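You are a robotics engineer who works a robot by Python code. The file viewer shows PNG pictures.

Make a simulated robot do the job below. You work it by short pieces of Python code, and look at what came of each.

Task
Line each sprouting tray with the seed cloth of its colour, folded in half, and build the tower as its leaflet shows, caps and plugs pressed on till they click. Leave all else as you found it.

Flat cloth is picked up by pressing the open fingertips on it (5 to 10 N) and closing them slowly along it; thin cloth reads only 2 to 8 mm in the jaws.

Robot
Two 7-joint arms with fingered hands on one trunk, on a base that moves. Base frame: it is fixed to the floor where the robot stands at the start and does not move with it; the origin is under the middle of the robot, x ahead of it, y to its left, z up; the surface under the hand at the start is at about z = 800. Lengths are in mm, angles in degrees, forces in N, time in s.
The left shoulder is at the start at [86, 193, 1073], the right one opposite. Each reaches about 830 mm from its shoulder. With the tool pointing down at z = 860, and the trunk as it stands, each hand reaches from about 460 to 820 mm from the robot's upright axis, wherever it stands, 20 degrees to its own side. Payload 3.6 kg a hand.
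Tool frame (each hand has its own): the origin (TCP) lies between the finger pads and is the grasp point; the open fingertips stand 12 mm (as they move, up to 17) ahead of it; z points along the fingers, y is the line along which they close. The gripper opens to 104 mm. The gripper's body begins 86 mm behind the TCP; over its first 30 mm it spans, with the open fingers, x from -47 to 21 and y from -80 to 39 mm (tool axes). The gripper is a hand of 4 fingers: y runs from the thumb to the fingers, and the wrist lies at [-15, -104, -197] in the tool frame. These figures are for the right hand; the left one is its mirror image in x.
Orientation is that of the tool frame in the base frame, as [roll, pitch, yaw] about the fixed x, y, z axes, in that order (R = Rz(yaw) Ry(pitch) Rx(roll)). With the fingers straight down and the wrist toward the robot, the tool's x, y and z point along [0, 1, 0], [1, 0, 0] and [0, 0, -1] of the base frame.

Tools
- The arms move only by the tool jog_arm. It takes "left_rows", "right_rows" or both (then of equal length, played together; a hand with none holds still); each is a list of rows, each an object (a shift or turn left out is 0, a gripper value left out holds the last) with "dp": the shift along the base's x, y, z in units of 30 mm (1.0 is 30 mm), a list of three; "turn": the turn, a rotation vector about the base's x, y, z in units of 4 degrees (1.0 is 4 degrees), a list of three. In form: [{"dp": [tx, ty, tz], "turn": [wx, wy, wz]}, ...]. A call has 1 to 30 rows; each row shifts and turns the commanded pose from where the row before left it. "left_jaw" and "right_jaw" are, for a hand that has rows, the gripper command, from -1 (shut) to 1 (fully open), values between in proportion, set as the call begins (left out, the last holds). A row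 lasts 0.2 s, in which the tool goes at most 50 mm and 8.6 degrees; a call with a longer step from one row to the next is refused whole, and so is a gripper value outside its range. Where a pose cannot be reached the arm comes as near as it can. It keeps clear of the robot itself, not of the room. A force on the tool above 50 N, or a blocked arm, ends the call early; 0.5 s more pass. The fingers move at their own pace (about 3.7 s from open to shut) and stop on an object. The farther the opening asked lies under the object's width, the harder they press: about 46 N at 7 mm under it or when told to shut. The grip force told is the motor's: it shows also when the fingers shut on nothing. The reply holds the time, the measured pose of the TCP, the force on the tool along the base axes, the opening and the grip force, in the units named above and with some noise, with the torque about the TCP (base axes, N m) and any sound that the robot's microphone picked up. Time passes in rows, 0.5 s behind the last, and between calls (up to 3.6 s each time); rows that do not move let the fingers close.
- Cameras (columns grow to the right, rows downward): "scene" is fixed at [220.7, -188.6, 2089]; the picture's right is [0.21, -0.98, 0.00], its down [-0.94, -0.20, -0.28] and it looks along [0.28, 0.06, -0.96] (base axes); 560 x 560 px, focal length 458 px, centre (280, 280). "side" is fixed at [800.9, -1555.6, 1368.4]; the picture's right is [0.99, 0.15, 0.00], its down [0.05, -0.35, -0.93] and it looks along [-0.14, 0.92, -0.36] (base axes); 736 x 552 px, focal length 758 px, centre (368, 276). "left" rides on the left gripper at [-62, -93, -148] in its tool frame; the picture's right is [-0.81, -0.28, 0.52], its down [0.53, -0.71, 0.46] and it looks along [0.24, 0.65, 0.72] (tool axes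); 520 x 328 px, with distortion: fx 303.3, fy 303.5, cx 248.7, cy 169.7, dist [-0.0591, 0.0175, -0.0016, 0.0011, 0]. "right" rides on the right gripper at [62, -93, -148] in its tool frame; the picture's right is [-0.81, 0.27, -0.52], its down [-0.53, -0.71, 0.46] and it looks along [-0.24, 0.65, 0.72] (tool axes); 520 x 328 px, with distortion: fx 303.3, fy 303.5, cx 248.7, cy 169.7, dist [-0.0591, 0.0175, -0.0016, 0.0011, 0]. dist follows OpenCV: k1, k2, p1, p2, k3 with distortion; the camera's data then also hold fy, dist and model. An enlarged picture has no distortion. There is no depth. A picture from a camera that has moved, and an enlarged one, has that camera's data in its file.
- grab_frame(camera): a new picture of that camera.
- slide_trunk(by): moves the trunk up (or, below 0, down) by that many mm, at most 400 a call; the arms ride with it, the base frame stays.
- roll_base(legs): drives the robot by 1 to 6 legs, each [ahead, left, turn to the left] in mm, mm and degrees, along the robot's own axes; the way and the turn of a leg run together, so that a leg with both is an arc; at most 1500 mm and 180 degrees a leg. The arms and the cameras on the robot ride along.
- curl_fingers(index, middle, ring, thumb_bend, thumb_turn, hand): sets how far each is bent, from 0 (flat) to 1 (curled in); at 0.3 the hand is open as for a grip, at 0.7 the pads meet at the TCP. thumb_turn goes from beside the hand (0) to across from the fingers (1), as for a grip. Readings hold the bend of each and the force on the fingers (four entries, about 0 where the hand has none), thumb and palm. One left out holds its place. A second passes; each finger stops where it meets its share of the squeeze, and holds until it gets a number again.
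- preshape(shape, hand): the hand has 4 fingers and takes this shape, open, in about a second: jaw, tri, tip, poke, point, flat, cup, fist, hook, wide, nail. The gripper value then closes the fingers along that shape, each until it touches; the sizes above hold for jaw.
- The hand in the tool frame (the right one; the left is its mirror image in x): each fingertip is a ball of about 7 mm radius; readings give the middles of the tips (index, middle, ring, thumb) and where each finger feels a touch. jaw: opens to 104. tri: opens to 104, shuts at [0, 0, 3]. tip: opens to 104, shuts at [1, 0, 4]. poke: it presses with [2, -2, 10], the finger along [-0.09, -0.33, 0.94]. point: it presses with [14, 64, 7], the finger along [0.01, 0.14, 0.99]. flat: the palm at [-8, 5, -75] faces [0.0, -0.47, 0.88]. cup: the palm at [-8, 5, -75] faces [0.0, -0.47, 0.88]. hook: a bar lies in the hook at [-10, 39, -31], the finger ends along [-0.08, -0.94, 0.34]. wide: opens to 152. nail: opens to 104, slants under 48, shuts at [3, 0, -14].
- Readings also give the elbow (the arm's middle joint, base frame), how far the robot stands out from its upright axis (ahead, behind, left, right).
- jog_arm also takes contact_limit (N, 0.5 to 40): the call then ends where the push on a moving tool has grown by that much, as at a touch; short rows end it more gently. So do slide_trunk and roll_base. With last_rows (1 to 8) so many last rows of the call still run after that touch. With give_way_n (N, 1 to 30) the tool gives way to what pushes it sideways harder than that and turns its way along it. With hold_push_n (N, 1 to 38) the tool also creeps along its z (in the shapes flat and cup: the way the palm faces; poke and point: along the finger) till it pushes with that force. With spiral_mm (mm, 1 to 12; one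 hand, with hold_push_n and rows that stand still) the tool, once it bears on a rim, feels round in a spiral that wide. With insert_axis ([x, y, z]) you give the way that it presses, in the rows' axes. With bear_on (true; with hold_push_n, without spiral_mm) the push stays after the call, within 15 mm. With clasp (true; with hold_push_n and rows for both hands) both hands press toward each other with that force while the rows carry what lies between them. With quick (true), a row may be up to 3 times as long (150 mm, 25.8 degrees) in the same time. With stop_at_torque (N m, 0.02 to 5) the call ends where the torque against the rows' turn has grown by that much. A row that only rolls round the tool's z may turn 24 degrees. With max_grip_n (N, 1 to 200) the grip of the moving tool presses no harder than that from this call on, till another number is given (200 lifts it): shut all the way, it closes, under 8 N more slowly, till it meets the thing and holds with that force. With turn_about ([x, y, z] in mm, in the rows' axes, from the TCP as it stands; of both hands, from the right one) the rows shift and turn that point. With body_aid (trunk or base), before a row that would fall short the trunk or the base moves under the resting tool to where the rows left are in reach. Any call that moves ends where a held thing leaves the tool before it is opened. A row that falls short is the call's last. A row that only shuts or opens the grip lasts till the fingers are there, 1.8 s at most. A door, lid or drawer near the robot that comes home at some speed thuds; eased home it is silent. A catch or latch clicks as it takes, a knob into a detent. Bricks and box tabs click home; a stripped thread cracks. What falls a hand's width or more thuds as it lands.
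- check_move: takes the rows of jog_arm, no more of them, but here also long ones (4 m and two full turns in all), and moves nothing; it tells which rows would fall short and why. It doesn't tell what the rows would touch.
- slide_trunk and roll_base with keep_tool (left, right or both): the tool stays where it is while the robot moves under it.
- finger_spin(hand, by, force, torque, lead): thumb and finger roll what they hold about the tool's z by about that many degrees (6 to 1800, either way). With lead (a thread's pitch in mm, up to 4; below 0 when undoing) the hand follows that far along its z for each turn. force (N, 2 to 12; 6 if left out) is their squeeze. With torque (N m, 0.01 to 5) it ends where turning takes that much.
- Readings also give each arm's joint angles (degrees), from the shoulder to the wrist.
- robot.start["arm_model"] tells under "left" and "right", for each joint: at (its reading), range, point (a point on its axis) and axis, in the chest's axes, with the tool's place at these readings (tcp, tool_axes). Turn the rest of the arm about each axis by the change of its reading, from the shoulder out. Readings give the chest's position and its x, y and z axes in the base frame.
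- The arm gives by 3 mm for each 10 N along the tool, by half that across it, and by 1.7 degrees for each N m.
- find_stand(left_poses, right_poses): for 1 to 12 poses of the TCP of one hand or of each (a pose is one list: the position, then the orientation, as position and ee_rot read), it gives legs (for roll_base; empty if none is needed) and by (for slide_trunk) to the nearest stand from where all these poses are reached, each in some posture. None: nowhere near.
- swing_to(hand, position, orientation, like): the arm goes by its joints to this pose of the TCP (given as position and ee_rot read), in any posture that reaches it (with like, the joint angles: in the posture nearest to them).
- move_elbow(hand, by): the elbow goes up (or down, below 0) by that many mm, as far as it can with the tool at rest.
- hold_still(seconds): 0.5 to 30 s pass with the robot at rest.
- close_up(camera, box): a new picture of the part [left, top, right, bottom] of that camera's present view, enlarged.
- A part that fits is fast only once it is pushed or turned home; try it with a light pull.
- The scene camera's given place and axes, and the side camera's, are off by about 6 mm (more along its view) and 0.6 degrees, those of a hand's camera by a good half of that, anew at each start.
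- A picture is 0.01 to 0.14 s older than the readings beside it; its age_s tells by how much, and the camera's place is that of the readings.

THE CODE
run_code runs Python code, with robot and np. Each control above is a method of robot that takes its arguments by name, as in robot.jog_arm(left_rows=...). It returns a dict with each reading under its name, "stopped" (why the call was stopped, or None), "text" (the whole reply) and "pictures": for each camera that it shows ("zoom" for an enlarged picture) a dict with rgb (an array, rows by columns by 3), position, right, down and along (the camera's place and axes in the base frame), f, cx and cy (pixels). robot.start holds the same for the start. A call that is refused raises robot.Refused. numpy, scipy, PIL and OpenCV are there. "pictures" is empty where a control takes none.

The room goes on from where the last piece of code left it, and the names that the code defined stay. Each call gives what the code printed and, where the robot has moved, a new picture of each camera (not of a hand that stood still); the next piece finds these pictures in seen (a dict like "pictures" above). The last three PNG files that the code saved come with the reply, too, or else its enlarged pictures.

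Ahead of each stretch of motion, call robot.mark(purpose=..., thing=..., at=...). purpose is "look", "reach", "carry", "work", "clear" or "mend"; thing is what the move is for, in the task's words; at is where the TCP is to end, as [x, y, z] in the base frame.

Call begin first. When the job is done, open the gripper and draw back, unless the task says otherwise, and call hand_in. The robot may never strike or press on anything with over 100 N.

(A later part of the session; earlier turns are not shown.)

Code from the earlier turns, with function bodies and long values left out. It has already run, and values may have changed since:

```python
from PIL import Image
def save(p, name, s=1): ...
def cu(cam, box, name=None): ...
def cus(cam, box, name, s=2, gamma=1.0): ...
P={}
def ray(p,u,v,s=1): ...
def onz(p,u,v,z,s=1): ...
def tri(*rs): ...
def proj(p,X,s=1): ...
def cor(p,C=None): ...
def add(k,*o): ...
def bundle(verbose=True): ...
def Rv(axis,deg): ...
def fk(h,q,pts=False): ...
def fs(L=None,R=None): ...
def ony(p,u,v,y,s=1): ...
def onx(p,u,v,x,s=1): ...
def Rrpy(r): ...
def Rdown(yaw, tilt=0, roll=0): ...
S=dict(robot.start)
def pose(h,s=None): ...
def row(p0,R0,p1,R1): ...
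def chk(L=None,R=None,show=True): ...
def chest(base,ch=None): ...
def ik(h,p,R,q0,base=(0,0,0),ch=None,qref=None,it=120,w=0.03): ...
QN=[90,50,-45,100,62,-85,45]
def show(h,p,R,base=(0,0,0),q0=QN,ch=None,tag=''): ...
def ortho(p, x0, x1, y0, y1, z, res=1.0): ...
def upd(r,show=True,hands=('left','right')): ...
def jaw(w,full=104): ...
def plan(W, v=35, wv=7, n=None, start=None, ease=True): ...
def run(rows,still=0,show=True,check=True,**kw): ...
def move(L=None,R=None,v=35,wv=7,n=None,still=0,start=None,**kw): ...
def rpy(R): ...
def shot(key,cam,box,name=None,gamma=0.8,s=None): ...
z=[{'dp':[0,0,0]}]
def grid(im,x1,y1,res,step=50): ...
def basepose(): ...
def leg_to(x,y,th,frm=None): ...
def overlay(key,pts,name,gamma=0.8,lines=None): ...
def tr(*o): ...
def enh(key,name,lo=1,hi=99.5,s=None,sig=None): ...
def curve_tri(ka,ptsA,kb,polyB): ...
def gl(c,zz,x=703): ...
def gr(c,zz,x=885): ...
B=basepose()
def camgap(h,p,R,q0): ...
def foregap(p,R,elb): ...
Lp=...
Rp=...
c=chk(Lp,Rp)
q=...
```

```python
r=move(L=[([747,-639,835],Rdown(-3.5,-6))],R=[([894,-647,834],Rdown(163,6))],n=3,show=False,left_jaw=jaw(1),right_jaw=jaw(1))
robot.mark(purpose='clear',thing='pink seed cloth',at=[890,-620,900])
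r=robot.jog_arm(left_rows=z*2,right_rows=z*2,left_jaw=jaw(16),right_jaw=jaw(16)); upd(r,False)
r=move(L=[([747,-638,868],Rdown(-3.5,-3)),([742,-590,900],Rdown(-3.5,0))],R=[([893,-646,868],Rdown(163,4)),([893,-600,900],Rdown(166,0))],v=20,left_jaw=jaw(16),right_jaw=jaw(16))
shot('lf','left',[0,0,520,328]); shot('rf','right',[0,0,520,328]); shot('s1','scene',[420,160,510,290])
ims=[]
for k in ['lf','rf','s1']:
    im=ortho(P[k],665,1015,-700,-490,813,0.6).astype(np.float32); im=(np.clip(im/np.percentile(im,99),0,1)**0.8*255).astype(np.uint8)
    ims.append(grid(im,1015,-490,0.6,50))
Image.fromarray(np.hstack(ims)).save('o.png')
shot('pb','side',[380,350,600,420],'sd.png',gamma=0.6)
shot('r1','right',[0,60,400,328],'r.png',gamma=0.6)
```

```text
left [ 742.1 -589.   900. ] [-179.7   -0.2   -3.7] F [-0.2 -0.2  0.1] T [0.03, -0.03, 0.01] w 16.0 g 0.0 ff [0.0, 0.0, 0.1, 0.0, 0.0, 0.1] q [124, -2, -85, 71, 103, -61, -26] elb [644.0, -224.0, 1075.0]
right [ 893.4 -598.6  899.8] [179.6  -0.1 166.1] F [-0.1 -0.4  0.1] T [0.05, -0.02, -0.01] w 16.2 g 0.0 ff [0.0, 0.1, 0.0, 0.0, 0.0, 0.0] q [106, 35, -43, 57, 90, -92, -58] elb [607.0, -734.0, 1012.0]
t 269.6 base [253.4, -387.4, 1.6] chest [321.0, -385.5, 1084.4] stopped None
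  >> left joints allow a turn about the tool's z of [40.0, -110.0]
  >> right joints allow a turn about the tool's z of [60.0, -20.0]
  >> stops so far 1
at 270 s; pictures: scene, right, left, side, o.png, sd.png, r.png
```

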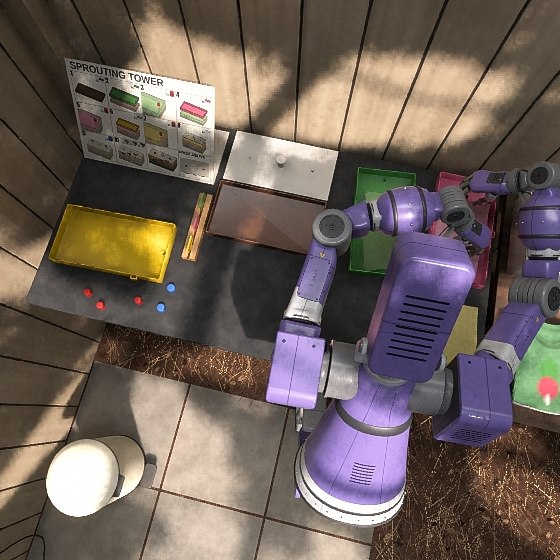

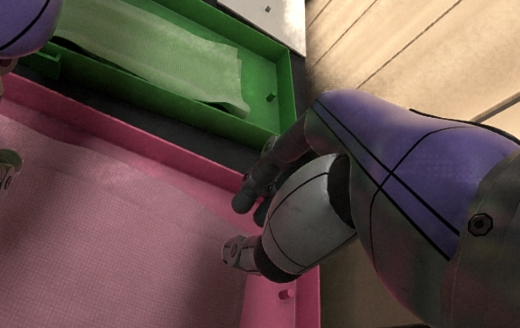

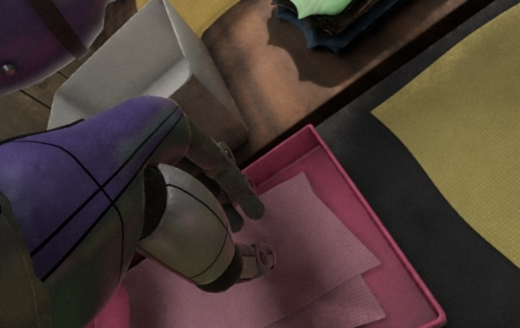

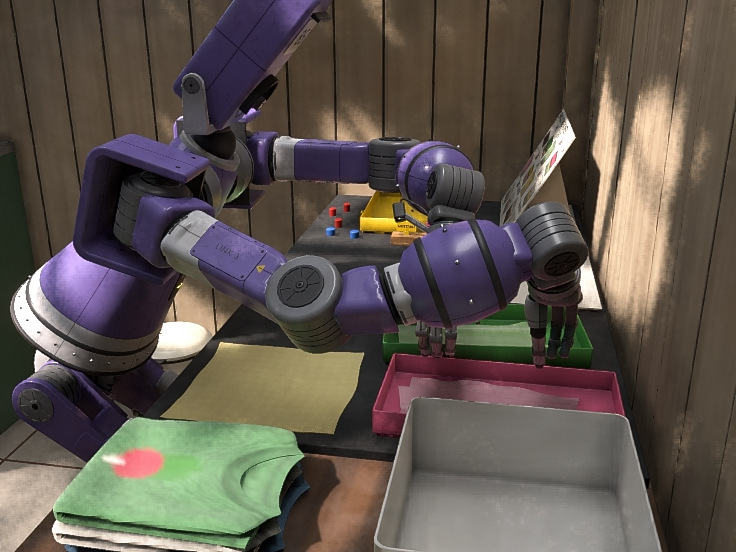

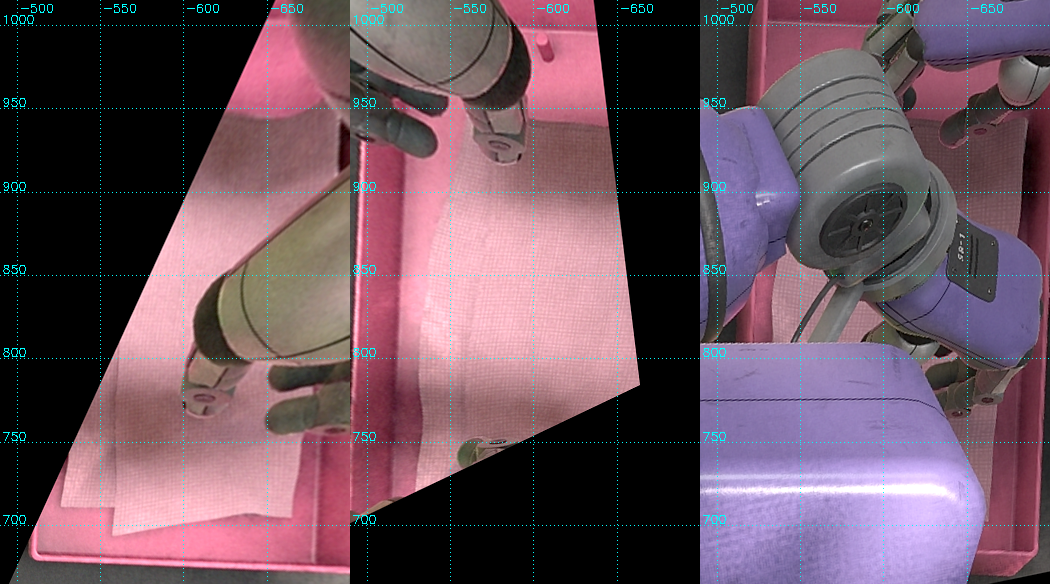

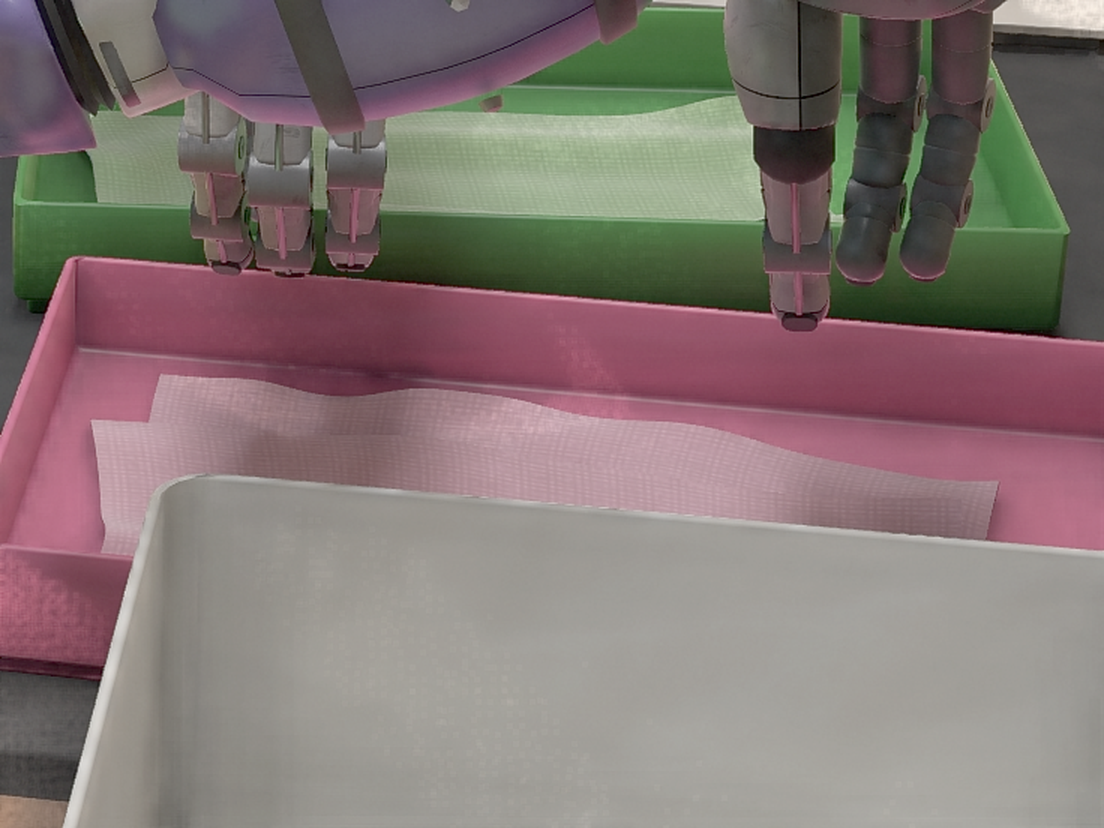

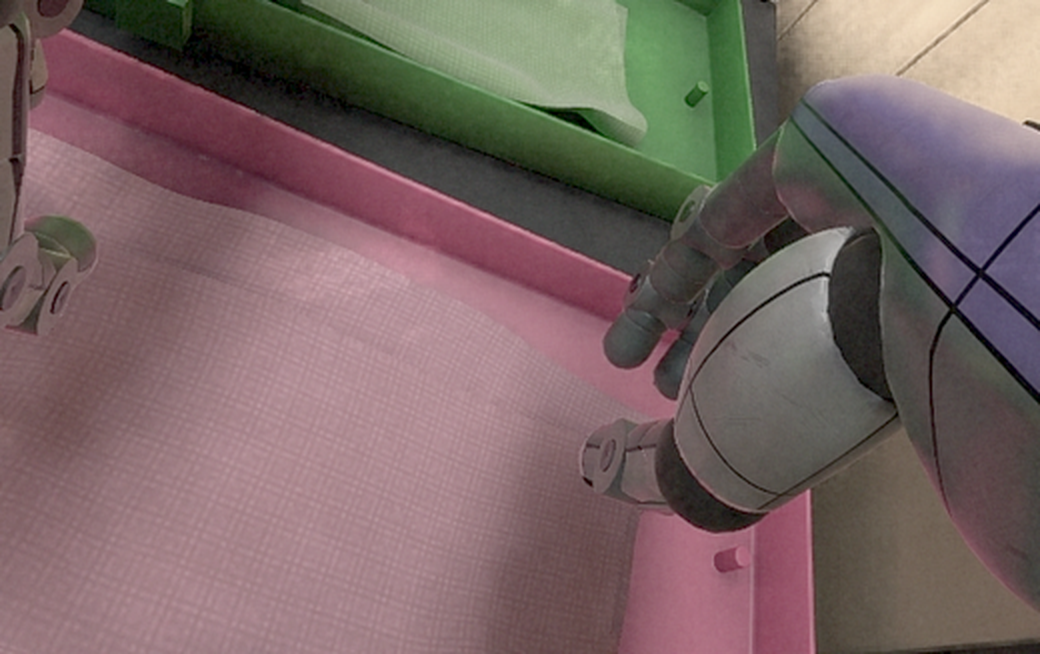

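```python
shot('l1','left',[250,150,460,328],'l.png',gamma=0.6)
```

```text
at 270 s; pictures: l.png
```

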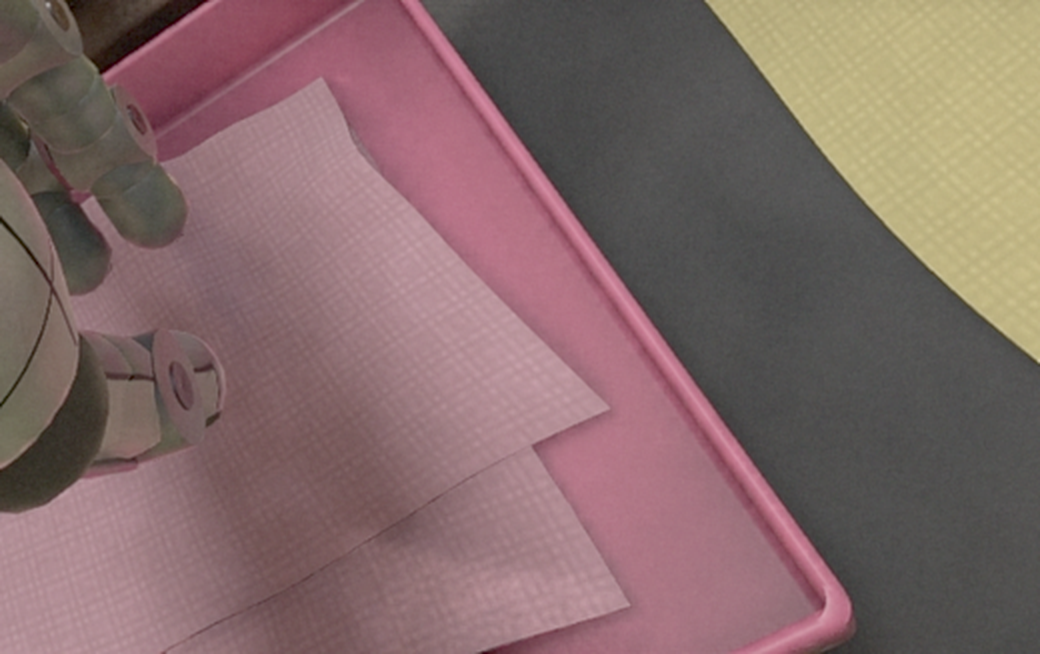

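```python
c=cor(P['l1'])
tc=onz(c,610,408,813,2); bc=onz(c,631,605,811.5,2); print('top',tc.round(1),'bot',bc.round(1),'cross',onz(c,532,445,812,2).round(1),'rim',onz(c,600,255,841,2).round(1),onz(c,840,605,841,2).round(1))
RL=Rv([1,0,0],-5)@Rdown(14)
tip=np.array([0.3,-21.5,3.2])
pt=tc+[7.5,-7,0]; pt[2]=811.5+8
tcp=pt-RL@tip; print(tcp.round(1))
robot.mark(purpose='work',thing='pink seed cloth',at=(tcp+[8,24,0]).round().tolist())
r=move(L=[(tcp+[4,0,35],RL),(tcp+[0,0,4],RL)],v=20,left_jaw=jaw(28),show=False)
r=robot.jog_arm(left_rows=z*3,hold_push_n=2.5,left_jaw=jaw(28)); upd(r,True,['left'])
r=robot.jog_arm(left_rows=[{'dp':[1.4/30,4.2/30,0]}]*6,hold_push_n=2.5,left_jaw=jaw(28)); upd(r,True,['left'])
shot('l1','left',[180,120,460,328],'l.png',gamma=0.6)
shot('r1','right',[0,60,400,328],'r.png',gamma=0.6)
shot('pb','side',[380,350,600,420],'sd.png',gamma=0.6)
```

```text
top [ 693.5 -556.4  813. ] bot [ 711.3 -525.8  811.5] cross [ 710.7 -558.2  812. ] rim [ 677.7 -572.8  841. ] [ 681.7 -509.   841. ]
[ 705.9 -584.   824.5]
left [ 706.  -585.1  826.1] [174.9   1.6  13.8] F [0.  0.2 2.1] T [0.1, 0.03, -0.01] w 27.0 g 0.0 ff [0.0, 0.0, 0.1, 0.1, 0.0, 0.1] q [120, 6, -97, 93, 78, -42, 14] elb [645.0, -180.0, 1049.0]
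t 272.5 base [253.4, -387.4, 1.6] chest [321.0, -385.4, 1084.2] stopped None
  >> left_mean force [0.24, -0.09, 0.52]
  >> right_mean force [-0.05, -0.18, 0.27]
  >> left joints allow a turn about the tool's z of [80.0, -90.0]
  >> stops so far 1
left [ 714.2 -560.3  826. ] [174.9   1.6  13.8] F [ 0.  -1.   2.8] T [0.12, 0.02, -0.01] w 28.6 g 0.1 ff [0.0, 0.0, 0.1, 0.1, 0.0, 0.0] q [120, 10, -96, 95, 80, -42, 10] elb [643.0, -157.0, 1048.0]
t 274.2 base [253.4, -387.4, 1.6] chest [320.9, -385.5, 1084.1] stopped None
  >> left joints allow a turn about the tool's z of [90.0, -130.0]
  >> stops so far 1
at 274 s; pictures: scene, left, side, l.png, r.png, sd.png
```

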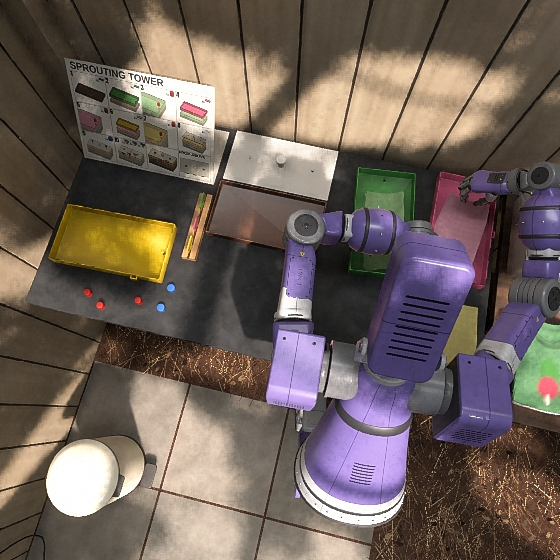

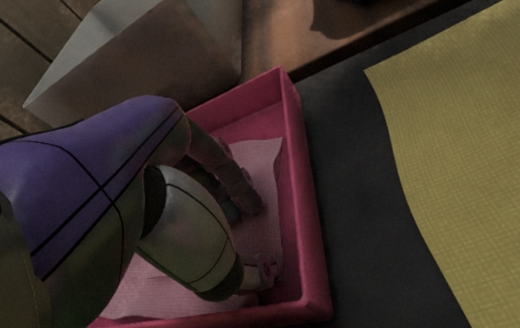

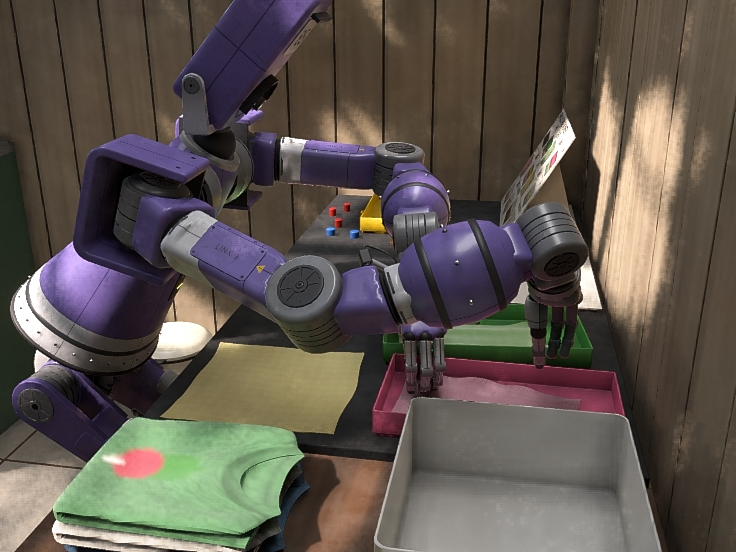

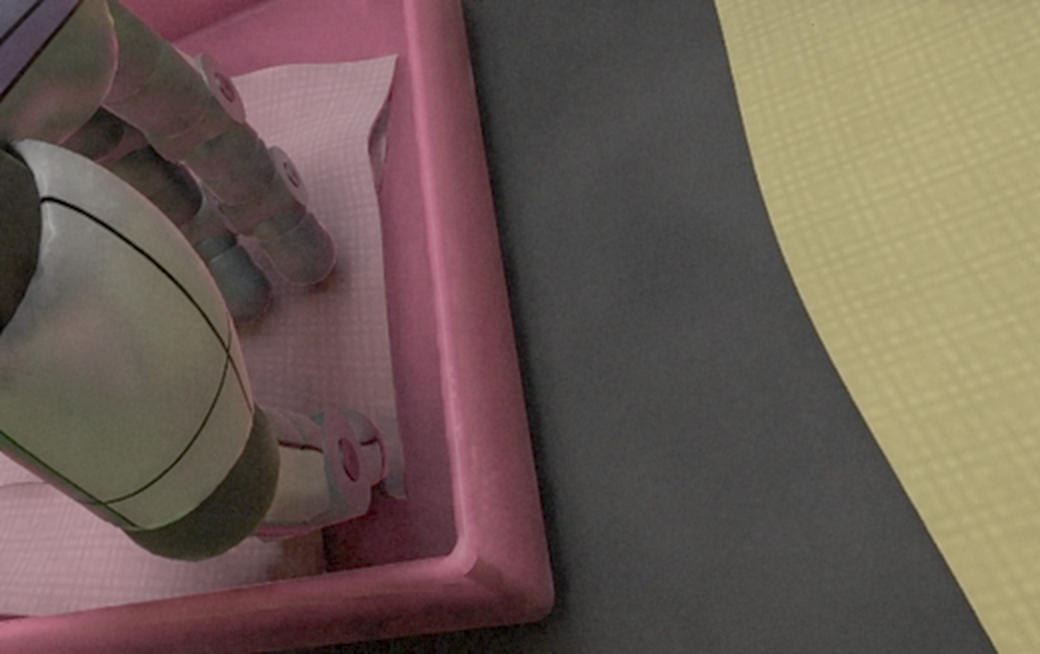

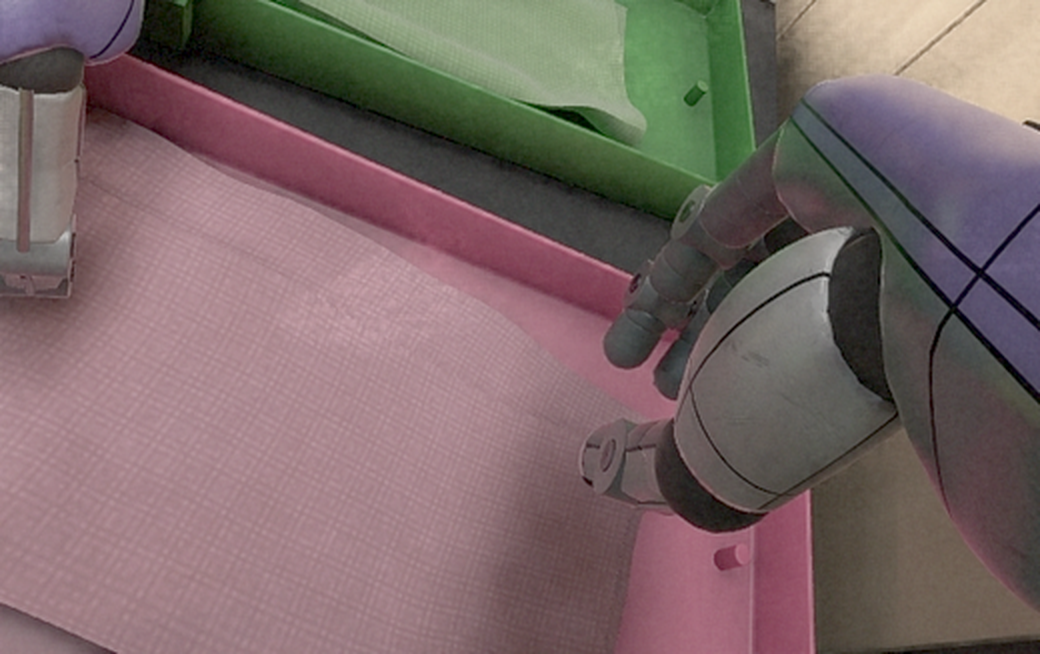

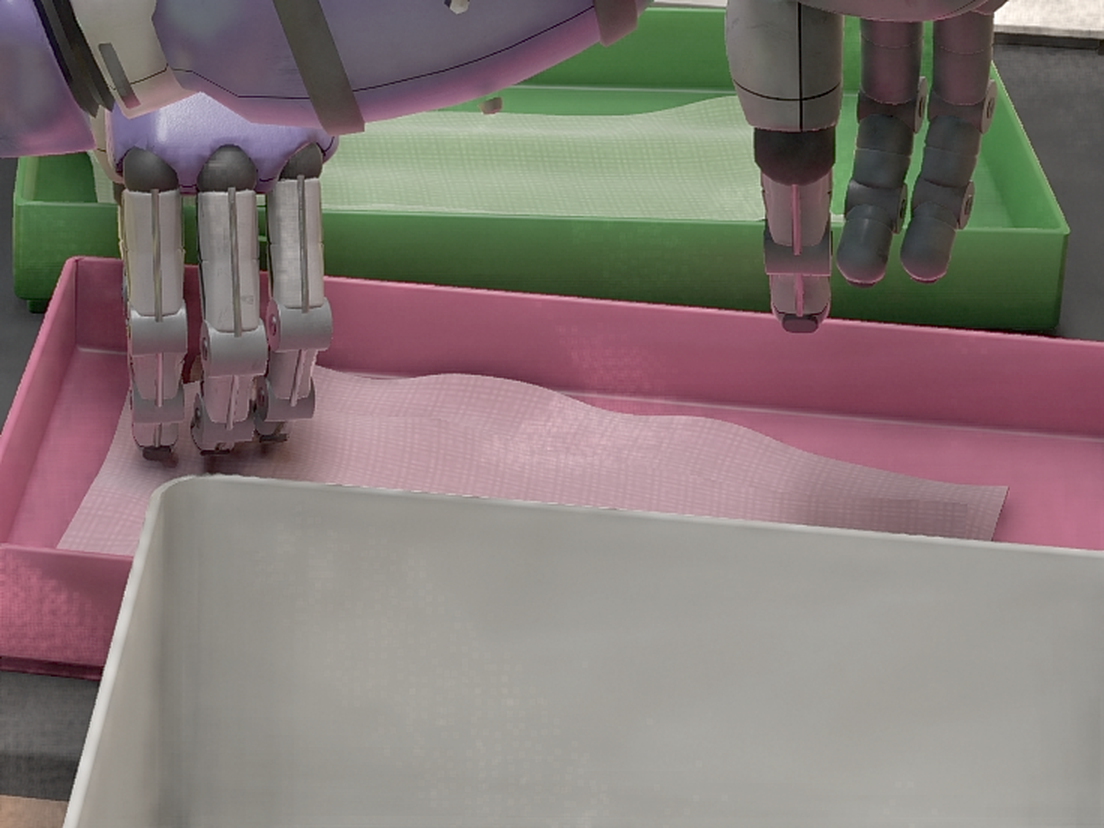

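```python
p,_=pose('left')
r=move(L=[(p+[0,-2,14],RL),(p+[0,-24,22],RL)],n=4,left_jaw=jaw(28))
shot('l1','left',[180,120,460,328],'l.png',gamma=0.6)
shot('lf','left',[0,0,520,328]); shot('rf','right',[0,0,520,328]); shot('s1','scene',[420,160,510,290])
ims=[]
for k in ['lf','rf','s1']:
    im=ortho(P[k],665,1015,-700,-490,813,0.6).astype(np.float32); im=(np.clip(im/np.percentile(im,99),0,1)**0.8*255).astype(np.uint8)
    ims.append(grid(im,1015,-490,0.6,50))
Image.fromarray(np.hstack(ims)).save('o.png')
shot('pb','side',[380,350,600,420],'sd.png',gamma=0.6)
```

```text
left [ 714.2 -584.4  847.1] [174.9   1.1  13.7] F [ 0.3 -0.3  0.5] T [0.08, 0.04, -0.02] w 27.7 g 0.0 ff [0.1, 0.0, 0.0, 0.0, 0.1, 0.0] q [122, 6, -94, 92, 81, -44, 11] elb [645.0, -179.0, 1057.0]
t 275.3 base [253.4, -387.4, 1.6] chest [321.1, -385.5, 1084.1] stopped None
  >> left joints allow a turn about the tool's z of [80.0, -90.0]
  >> stops so far 1
at 275 s; pictures: scene, left, side, l.png, o.png, sd.png
```

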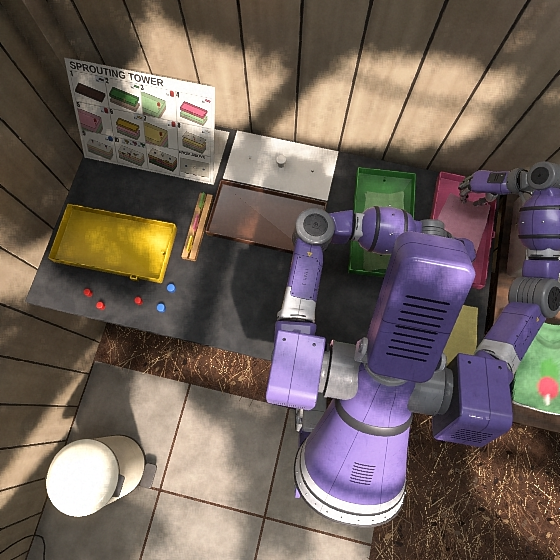

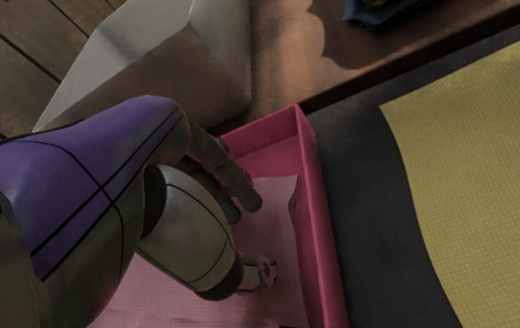

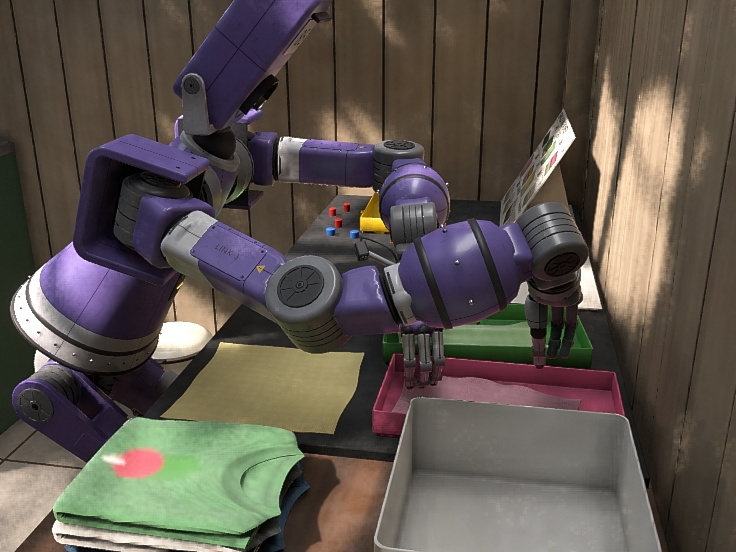

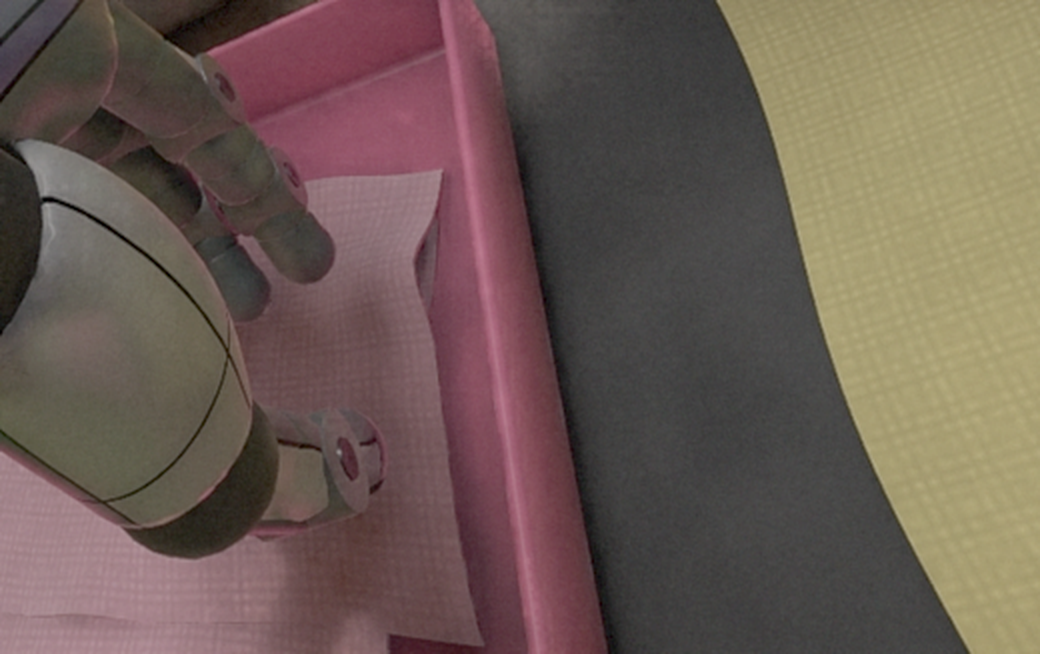

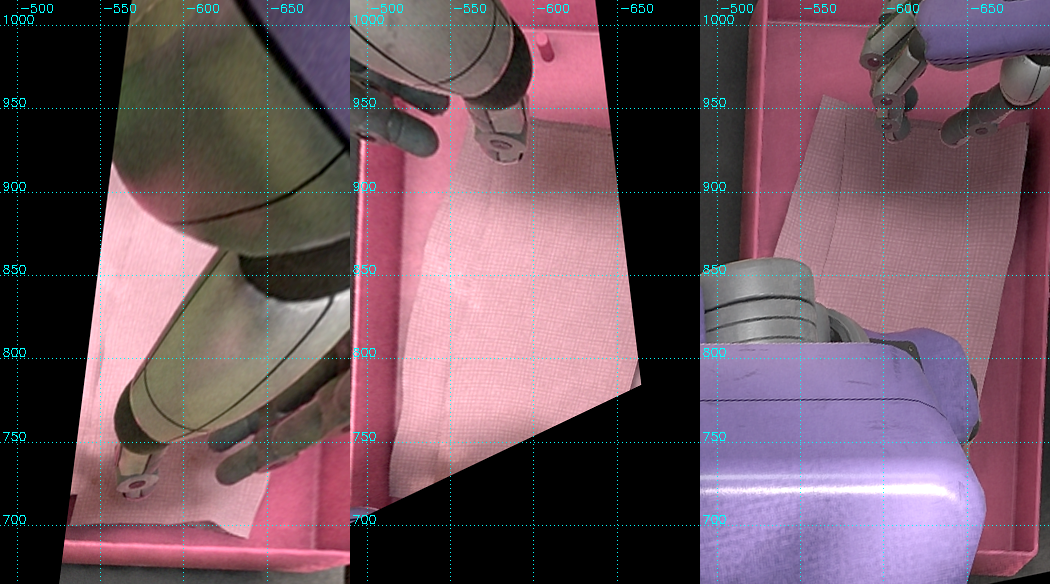

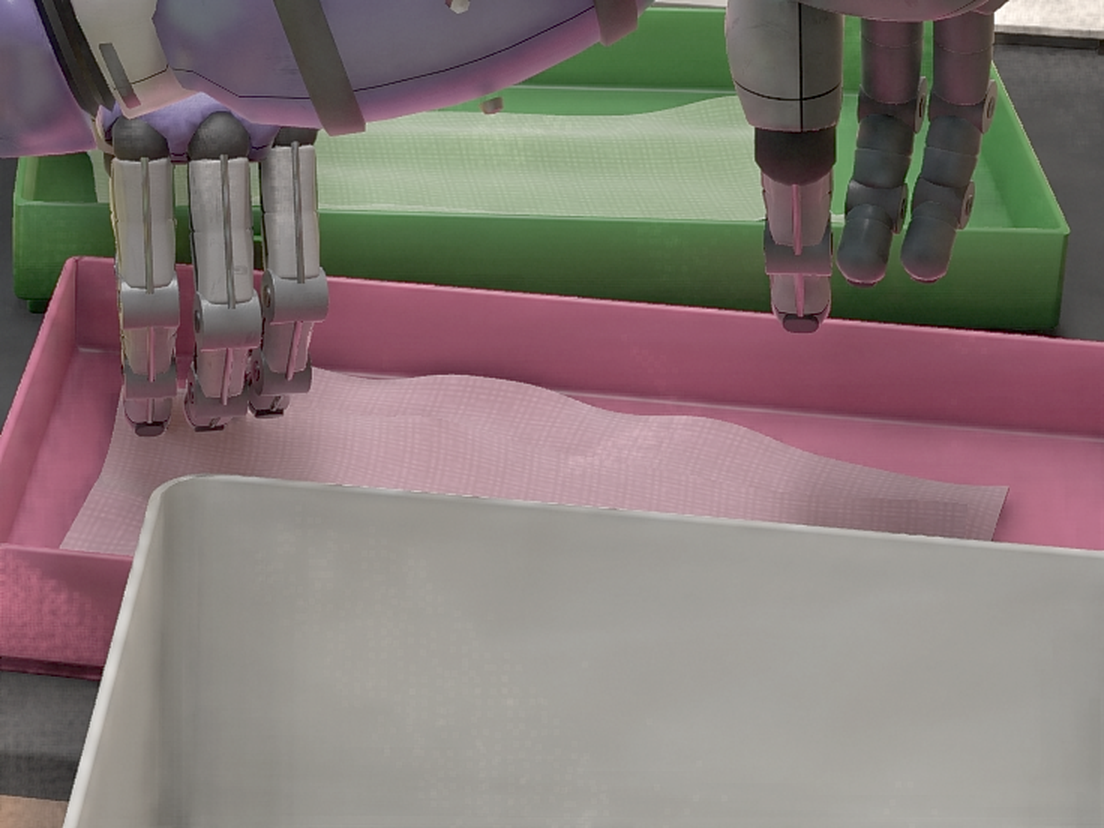

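```python
r=move(L=[([712.5,-583,828],RL)],n=3,left_jaw=jaw(28),show=False)
r=robot.jog_arm(left_rows=z*2+[{'dp':[0.7/30,3.3/30,0]}]*6,hold_push_n=2.5,left_jaw=jaw(28)); upd(r,True,['left'])
p,_=pose('left')
robot.mark(purpose='clear',thing='pink seed cloth',at=[715,-560,900])
r=move(L=[(p+[0,-2,20],RL),([716,-562,895],Rdown(8))],v=25,left_jaw=jaw(28))
shot('l1','left',[180,120,460,328],'l.png',gamma=0.6)
shot('lf','left',[0,0,520,328]); shot('rf','right',[0,0,520,328]); shot('s1','scene',[420,160,510,290])
ims=[]
for k in ['lf','rf','s1']:
    im=ortho(P[k],665,1015,-700,-490,813,0.6).astype(np.float32); im=(np.clip(im/np.percentile(im,99),0,1)**0.8*255).astype(np.uint8)
    ims.append(grid(im,1015,-490,0.6,50))
Image.fromarray(np.hstack(ims)).save('o.png')
shot('pb','side',[380,350,600,420],'sd.png',gamma=0.6)
```

```text
left [ 716.4 -563.4  826.2] [175.5   1.1  14.3] F [ 0.2 -1.4  3.8] T [0.14, 0.07, -0.03] w 27.8 g 0.0 ff [0.1, 0.1, 0.0, 0.1, 0.1, 0.0] q [120, 10, -95, 94, 79, -43, 11] elb [643.0, -162.0, 1045.0]
t 278.4 base [253.4, -387.4, 1.6] chest [320.8, -385.6, 1084.2] stopped None
  >> left joints allow a turn about the tool's z of [90.0, -130.0]
  >> stops so far 1
left [ 716.1 -561.3  893.3] [179.9   0.1   7.7] F [ 0.  -0.4  0.1] T [0.07, 0.0, -0.01] w 27.0 g 0.0 ff [0.0, 0.1, 0.0, 0.0, 0.0, 0.1] q [126, 7, -89, 90, 92, -54, -1] elb [645.0, -175.0, 1082.0]
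t 279.8 base [253.4, -387.4, 1.6] chest [321.1, -385.5, 1084.1] stopped None
  >> left joints allow a turn about the tool's z of [70.0, -110.0]
  >> stops so far 1
at 280 s; pictures: scene, left, side, l.png, o.png, sd.png
```

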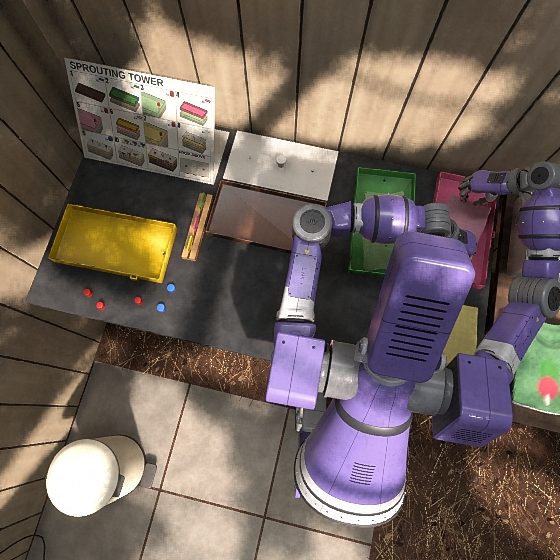

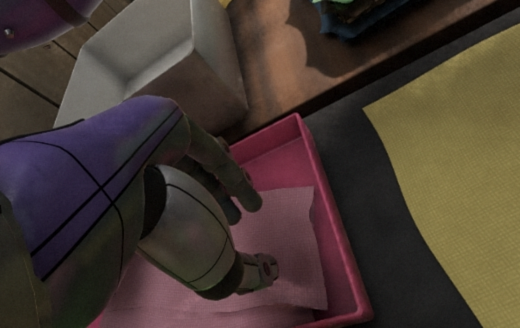

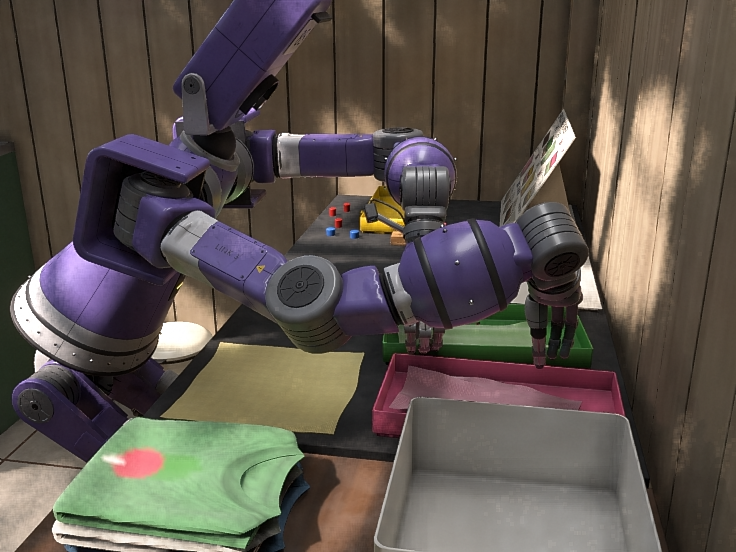

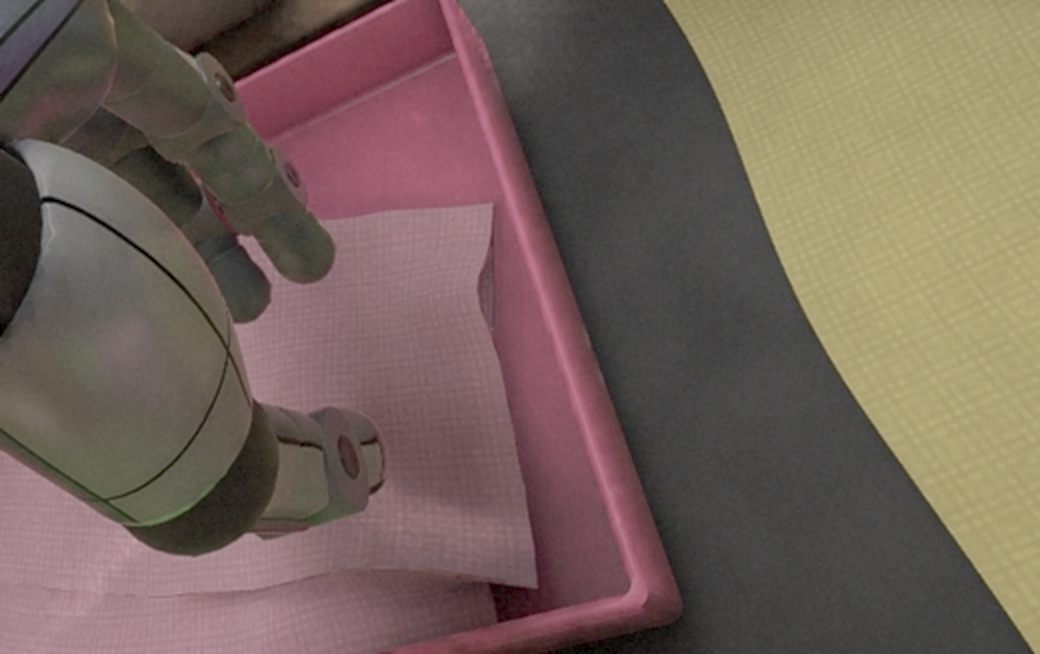

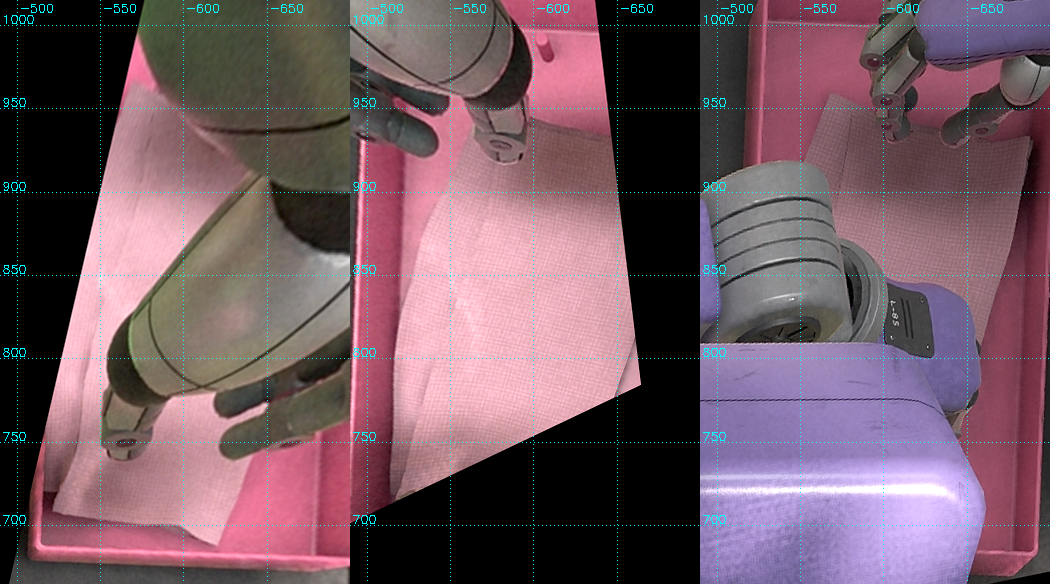

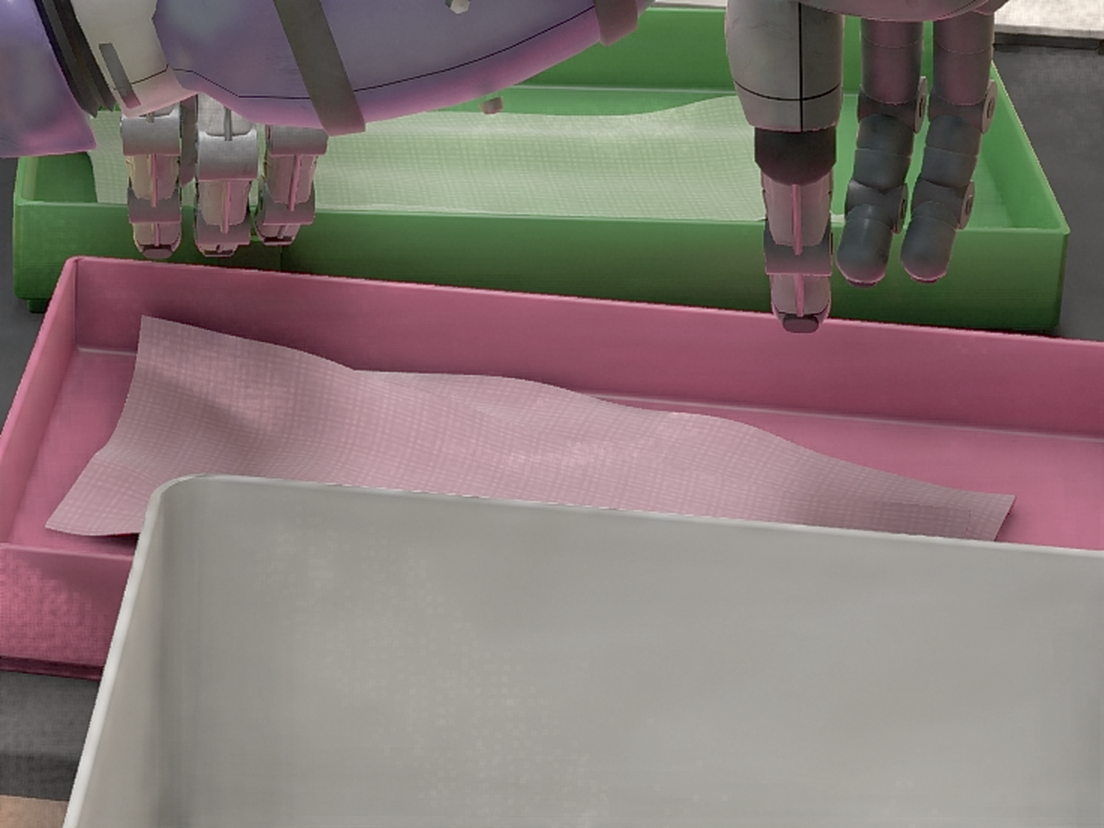

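```python
print('top near',tr(('pb',141,316),('l1',537,588)))
print('fold near',tr(('pb',47,526),('l1',492,204)))
print('far bot',onz(cor(P['pb']),1014,496,811.5,1.5).round(1))
shot('p2','side',[385,355,455,405],'sd.png',gamma=0.6)
shot('l2','left',[230,270,350,328],'l.png',gamma=0.5)
```

```text
top near (array([ 703.1, -517.3,  827.9]), array([1.4, 1.4]))
fold near (array([ 687. , -619.6,  812.2]), array([0.9, 0.9]))
far bot [ 958.6 -560.6  811.5]
at 280 s; pictures: sd.png, l.png
```

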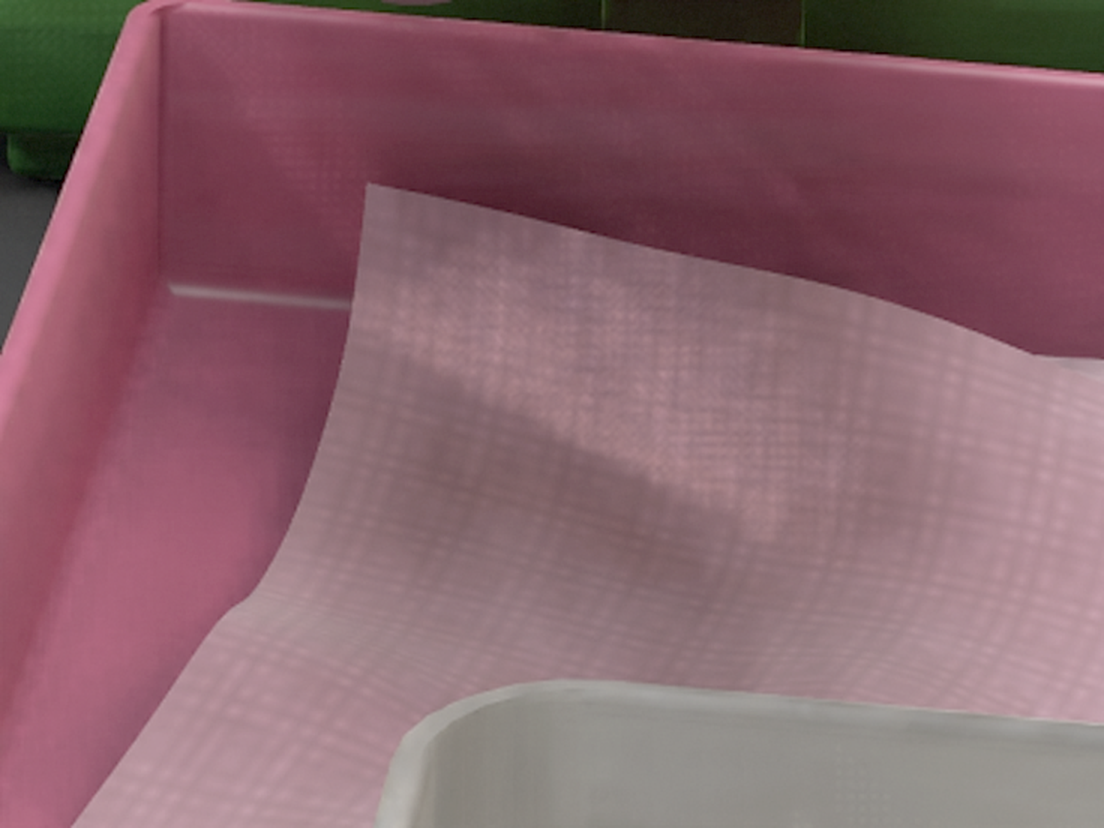

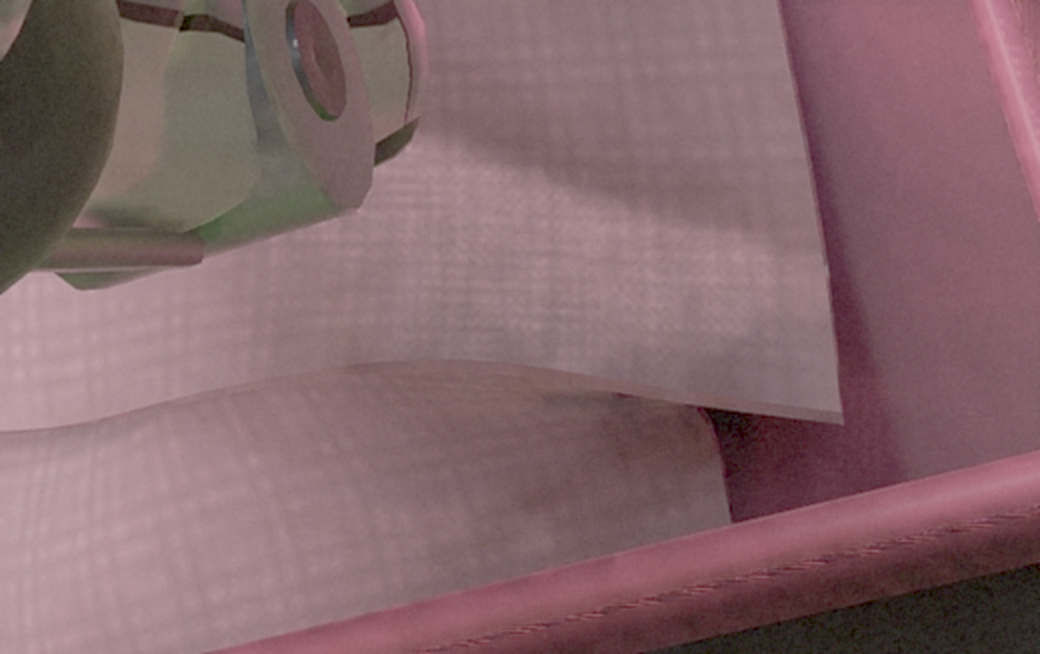

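```python
cs=cor(P['s1']); o=cs['position']; d=np.array([397,-258,805])-o; d/=np.linalg.norm(d)
print('old ridge crest',tri((o,d),ray(cor(P['pa2']),273,325,1.5)))
shot('ya','side',[150,330,380,445],'sd.png',gamma=0.8)
print(QN)
```

```text
old ridge crest (array([ 394. , -257.3,  822.1]), array([0.6, 0.6]))
[90, 50, -45, 100, 62, -85, 45]
at 280 s; pictures: sd.png
```

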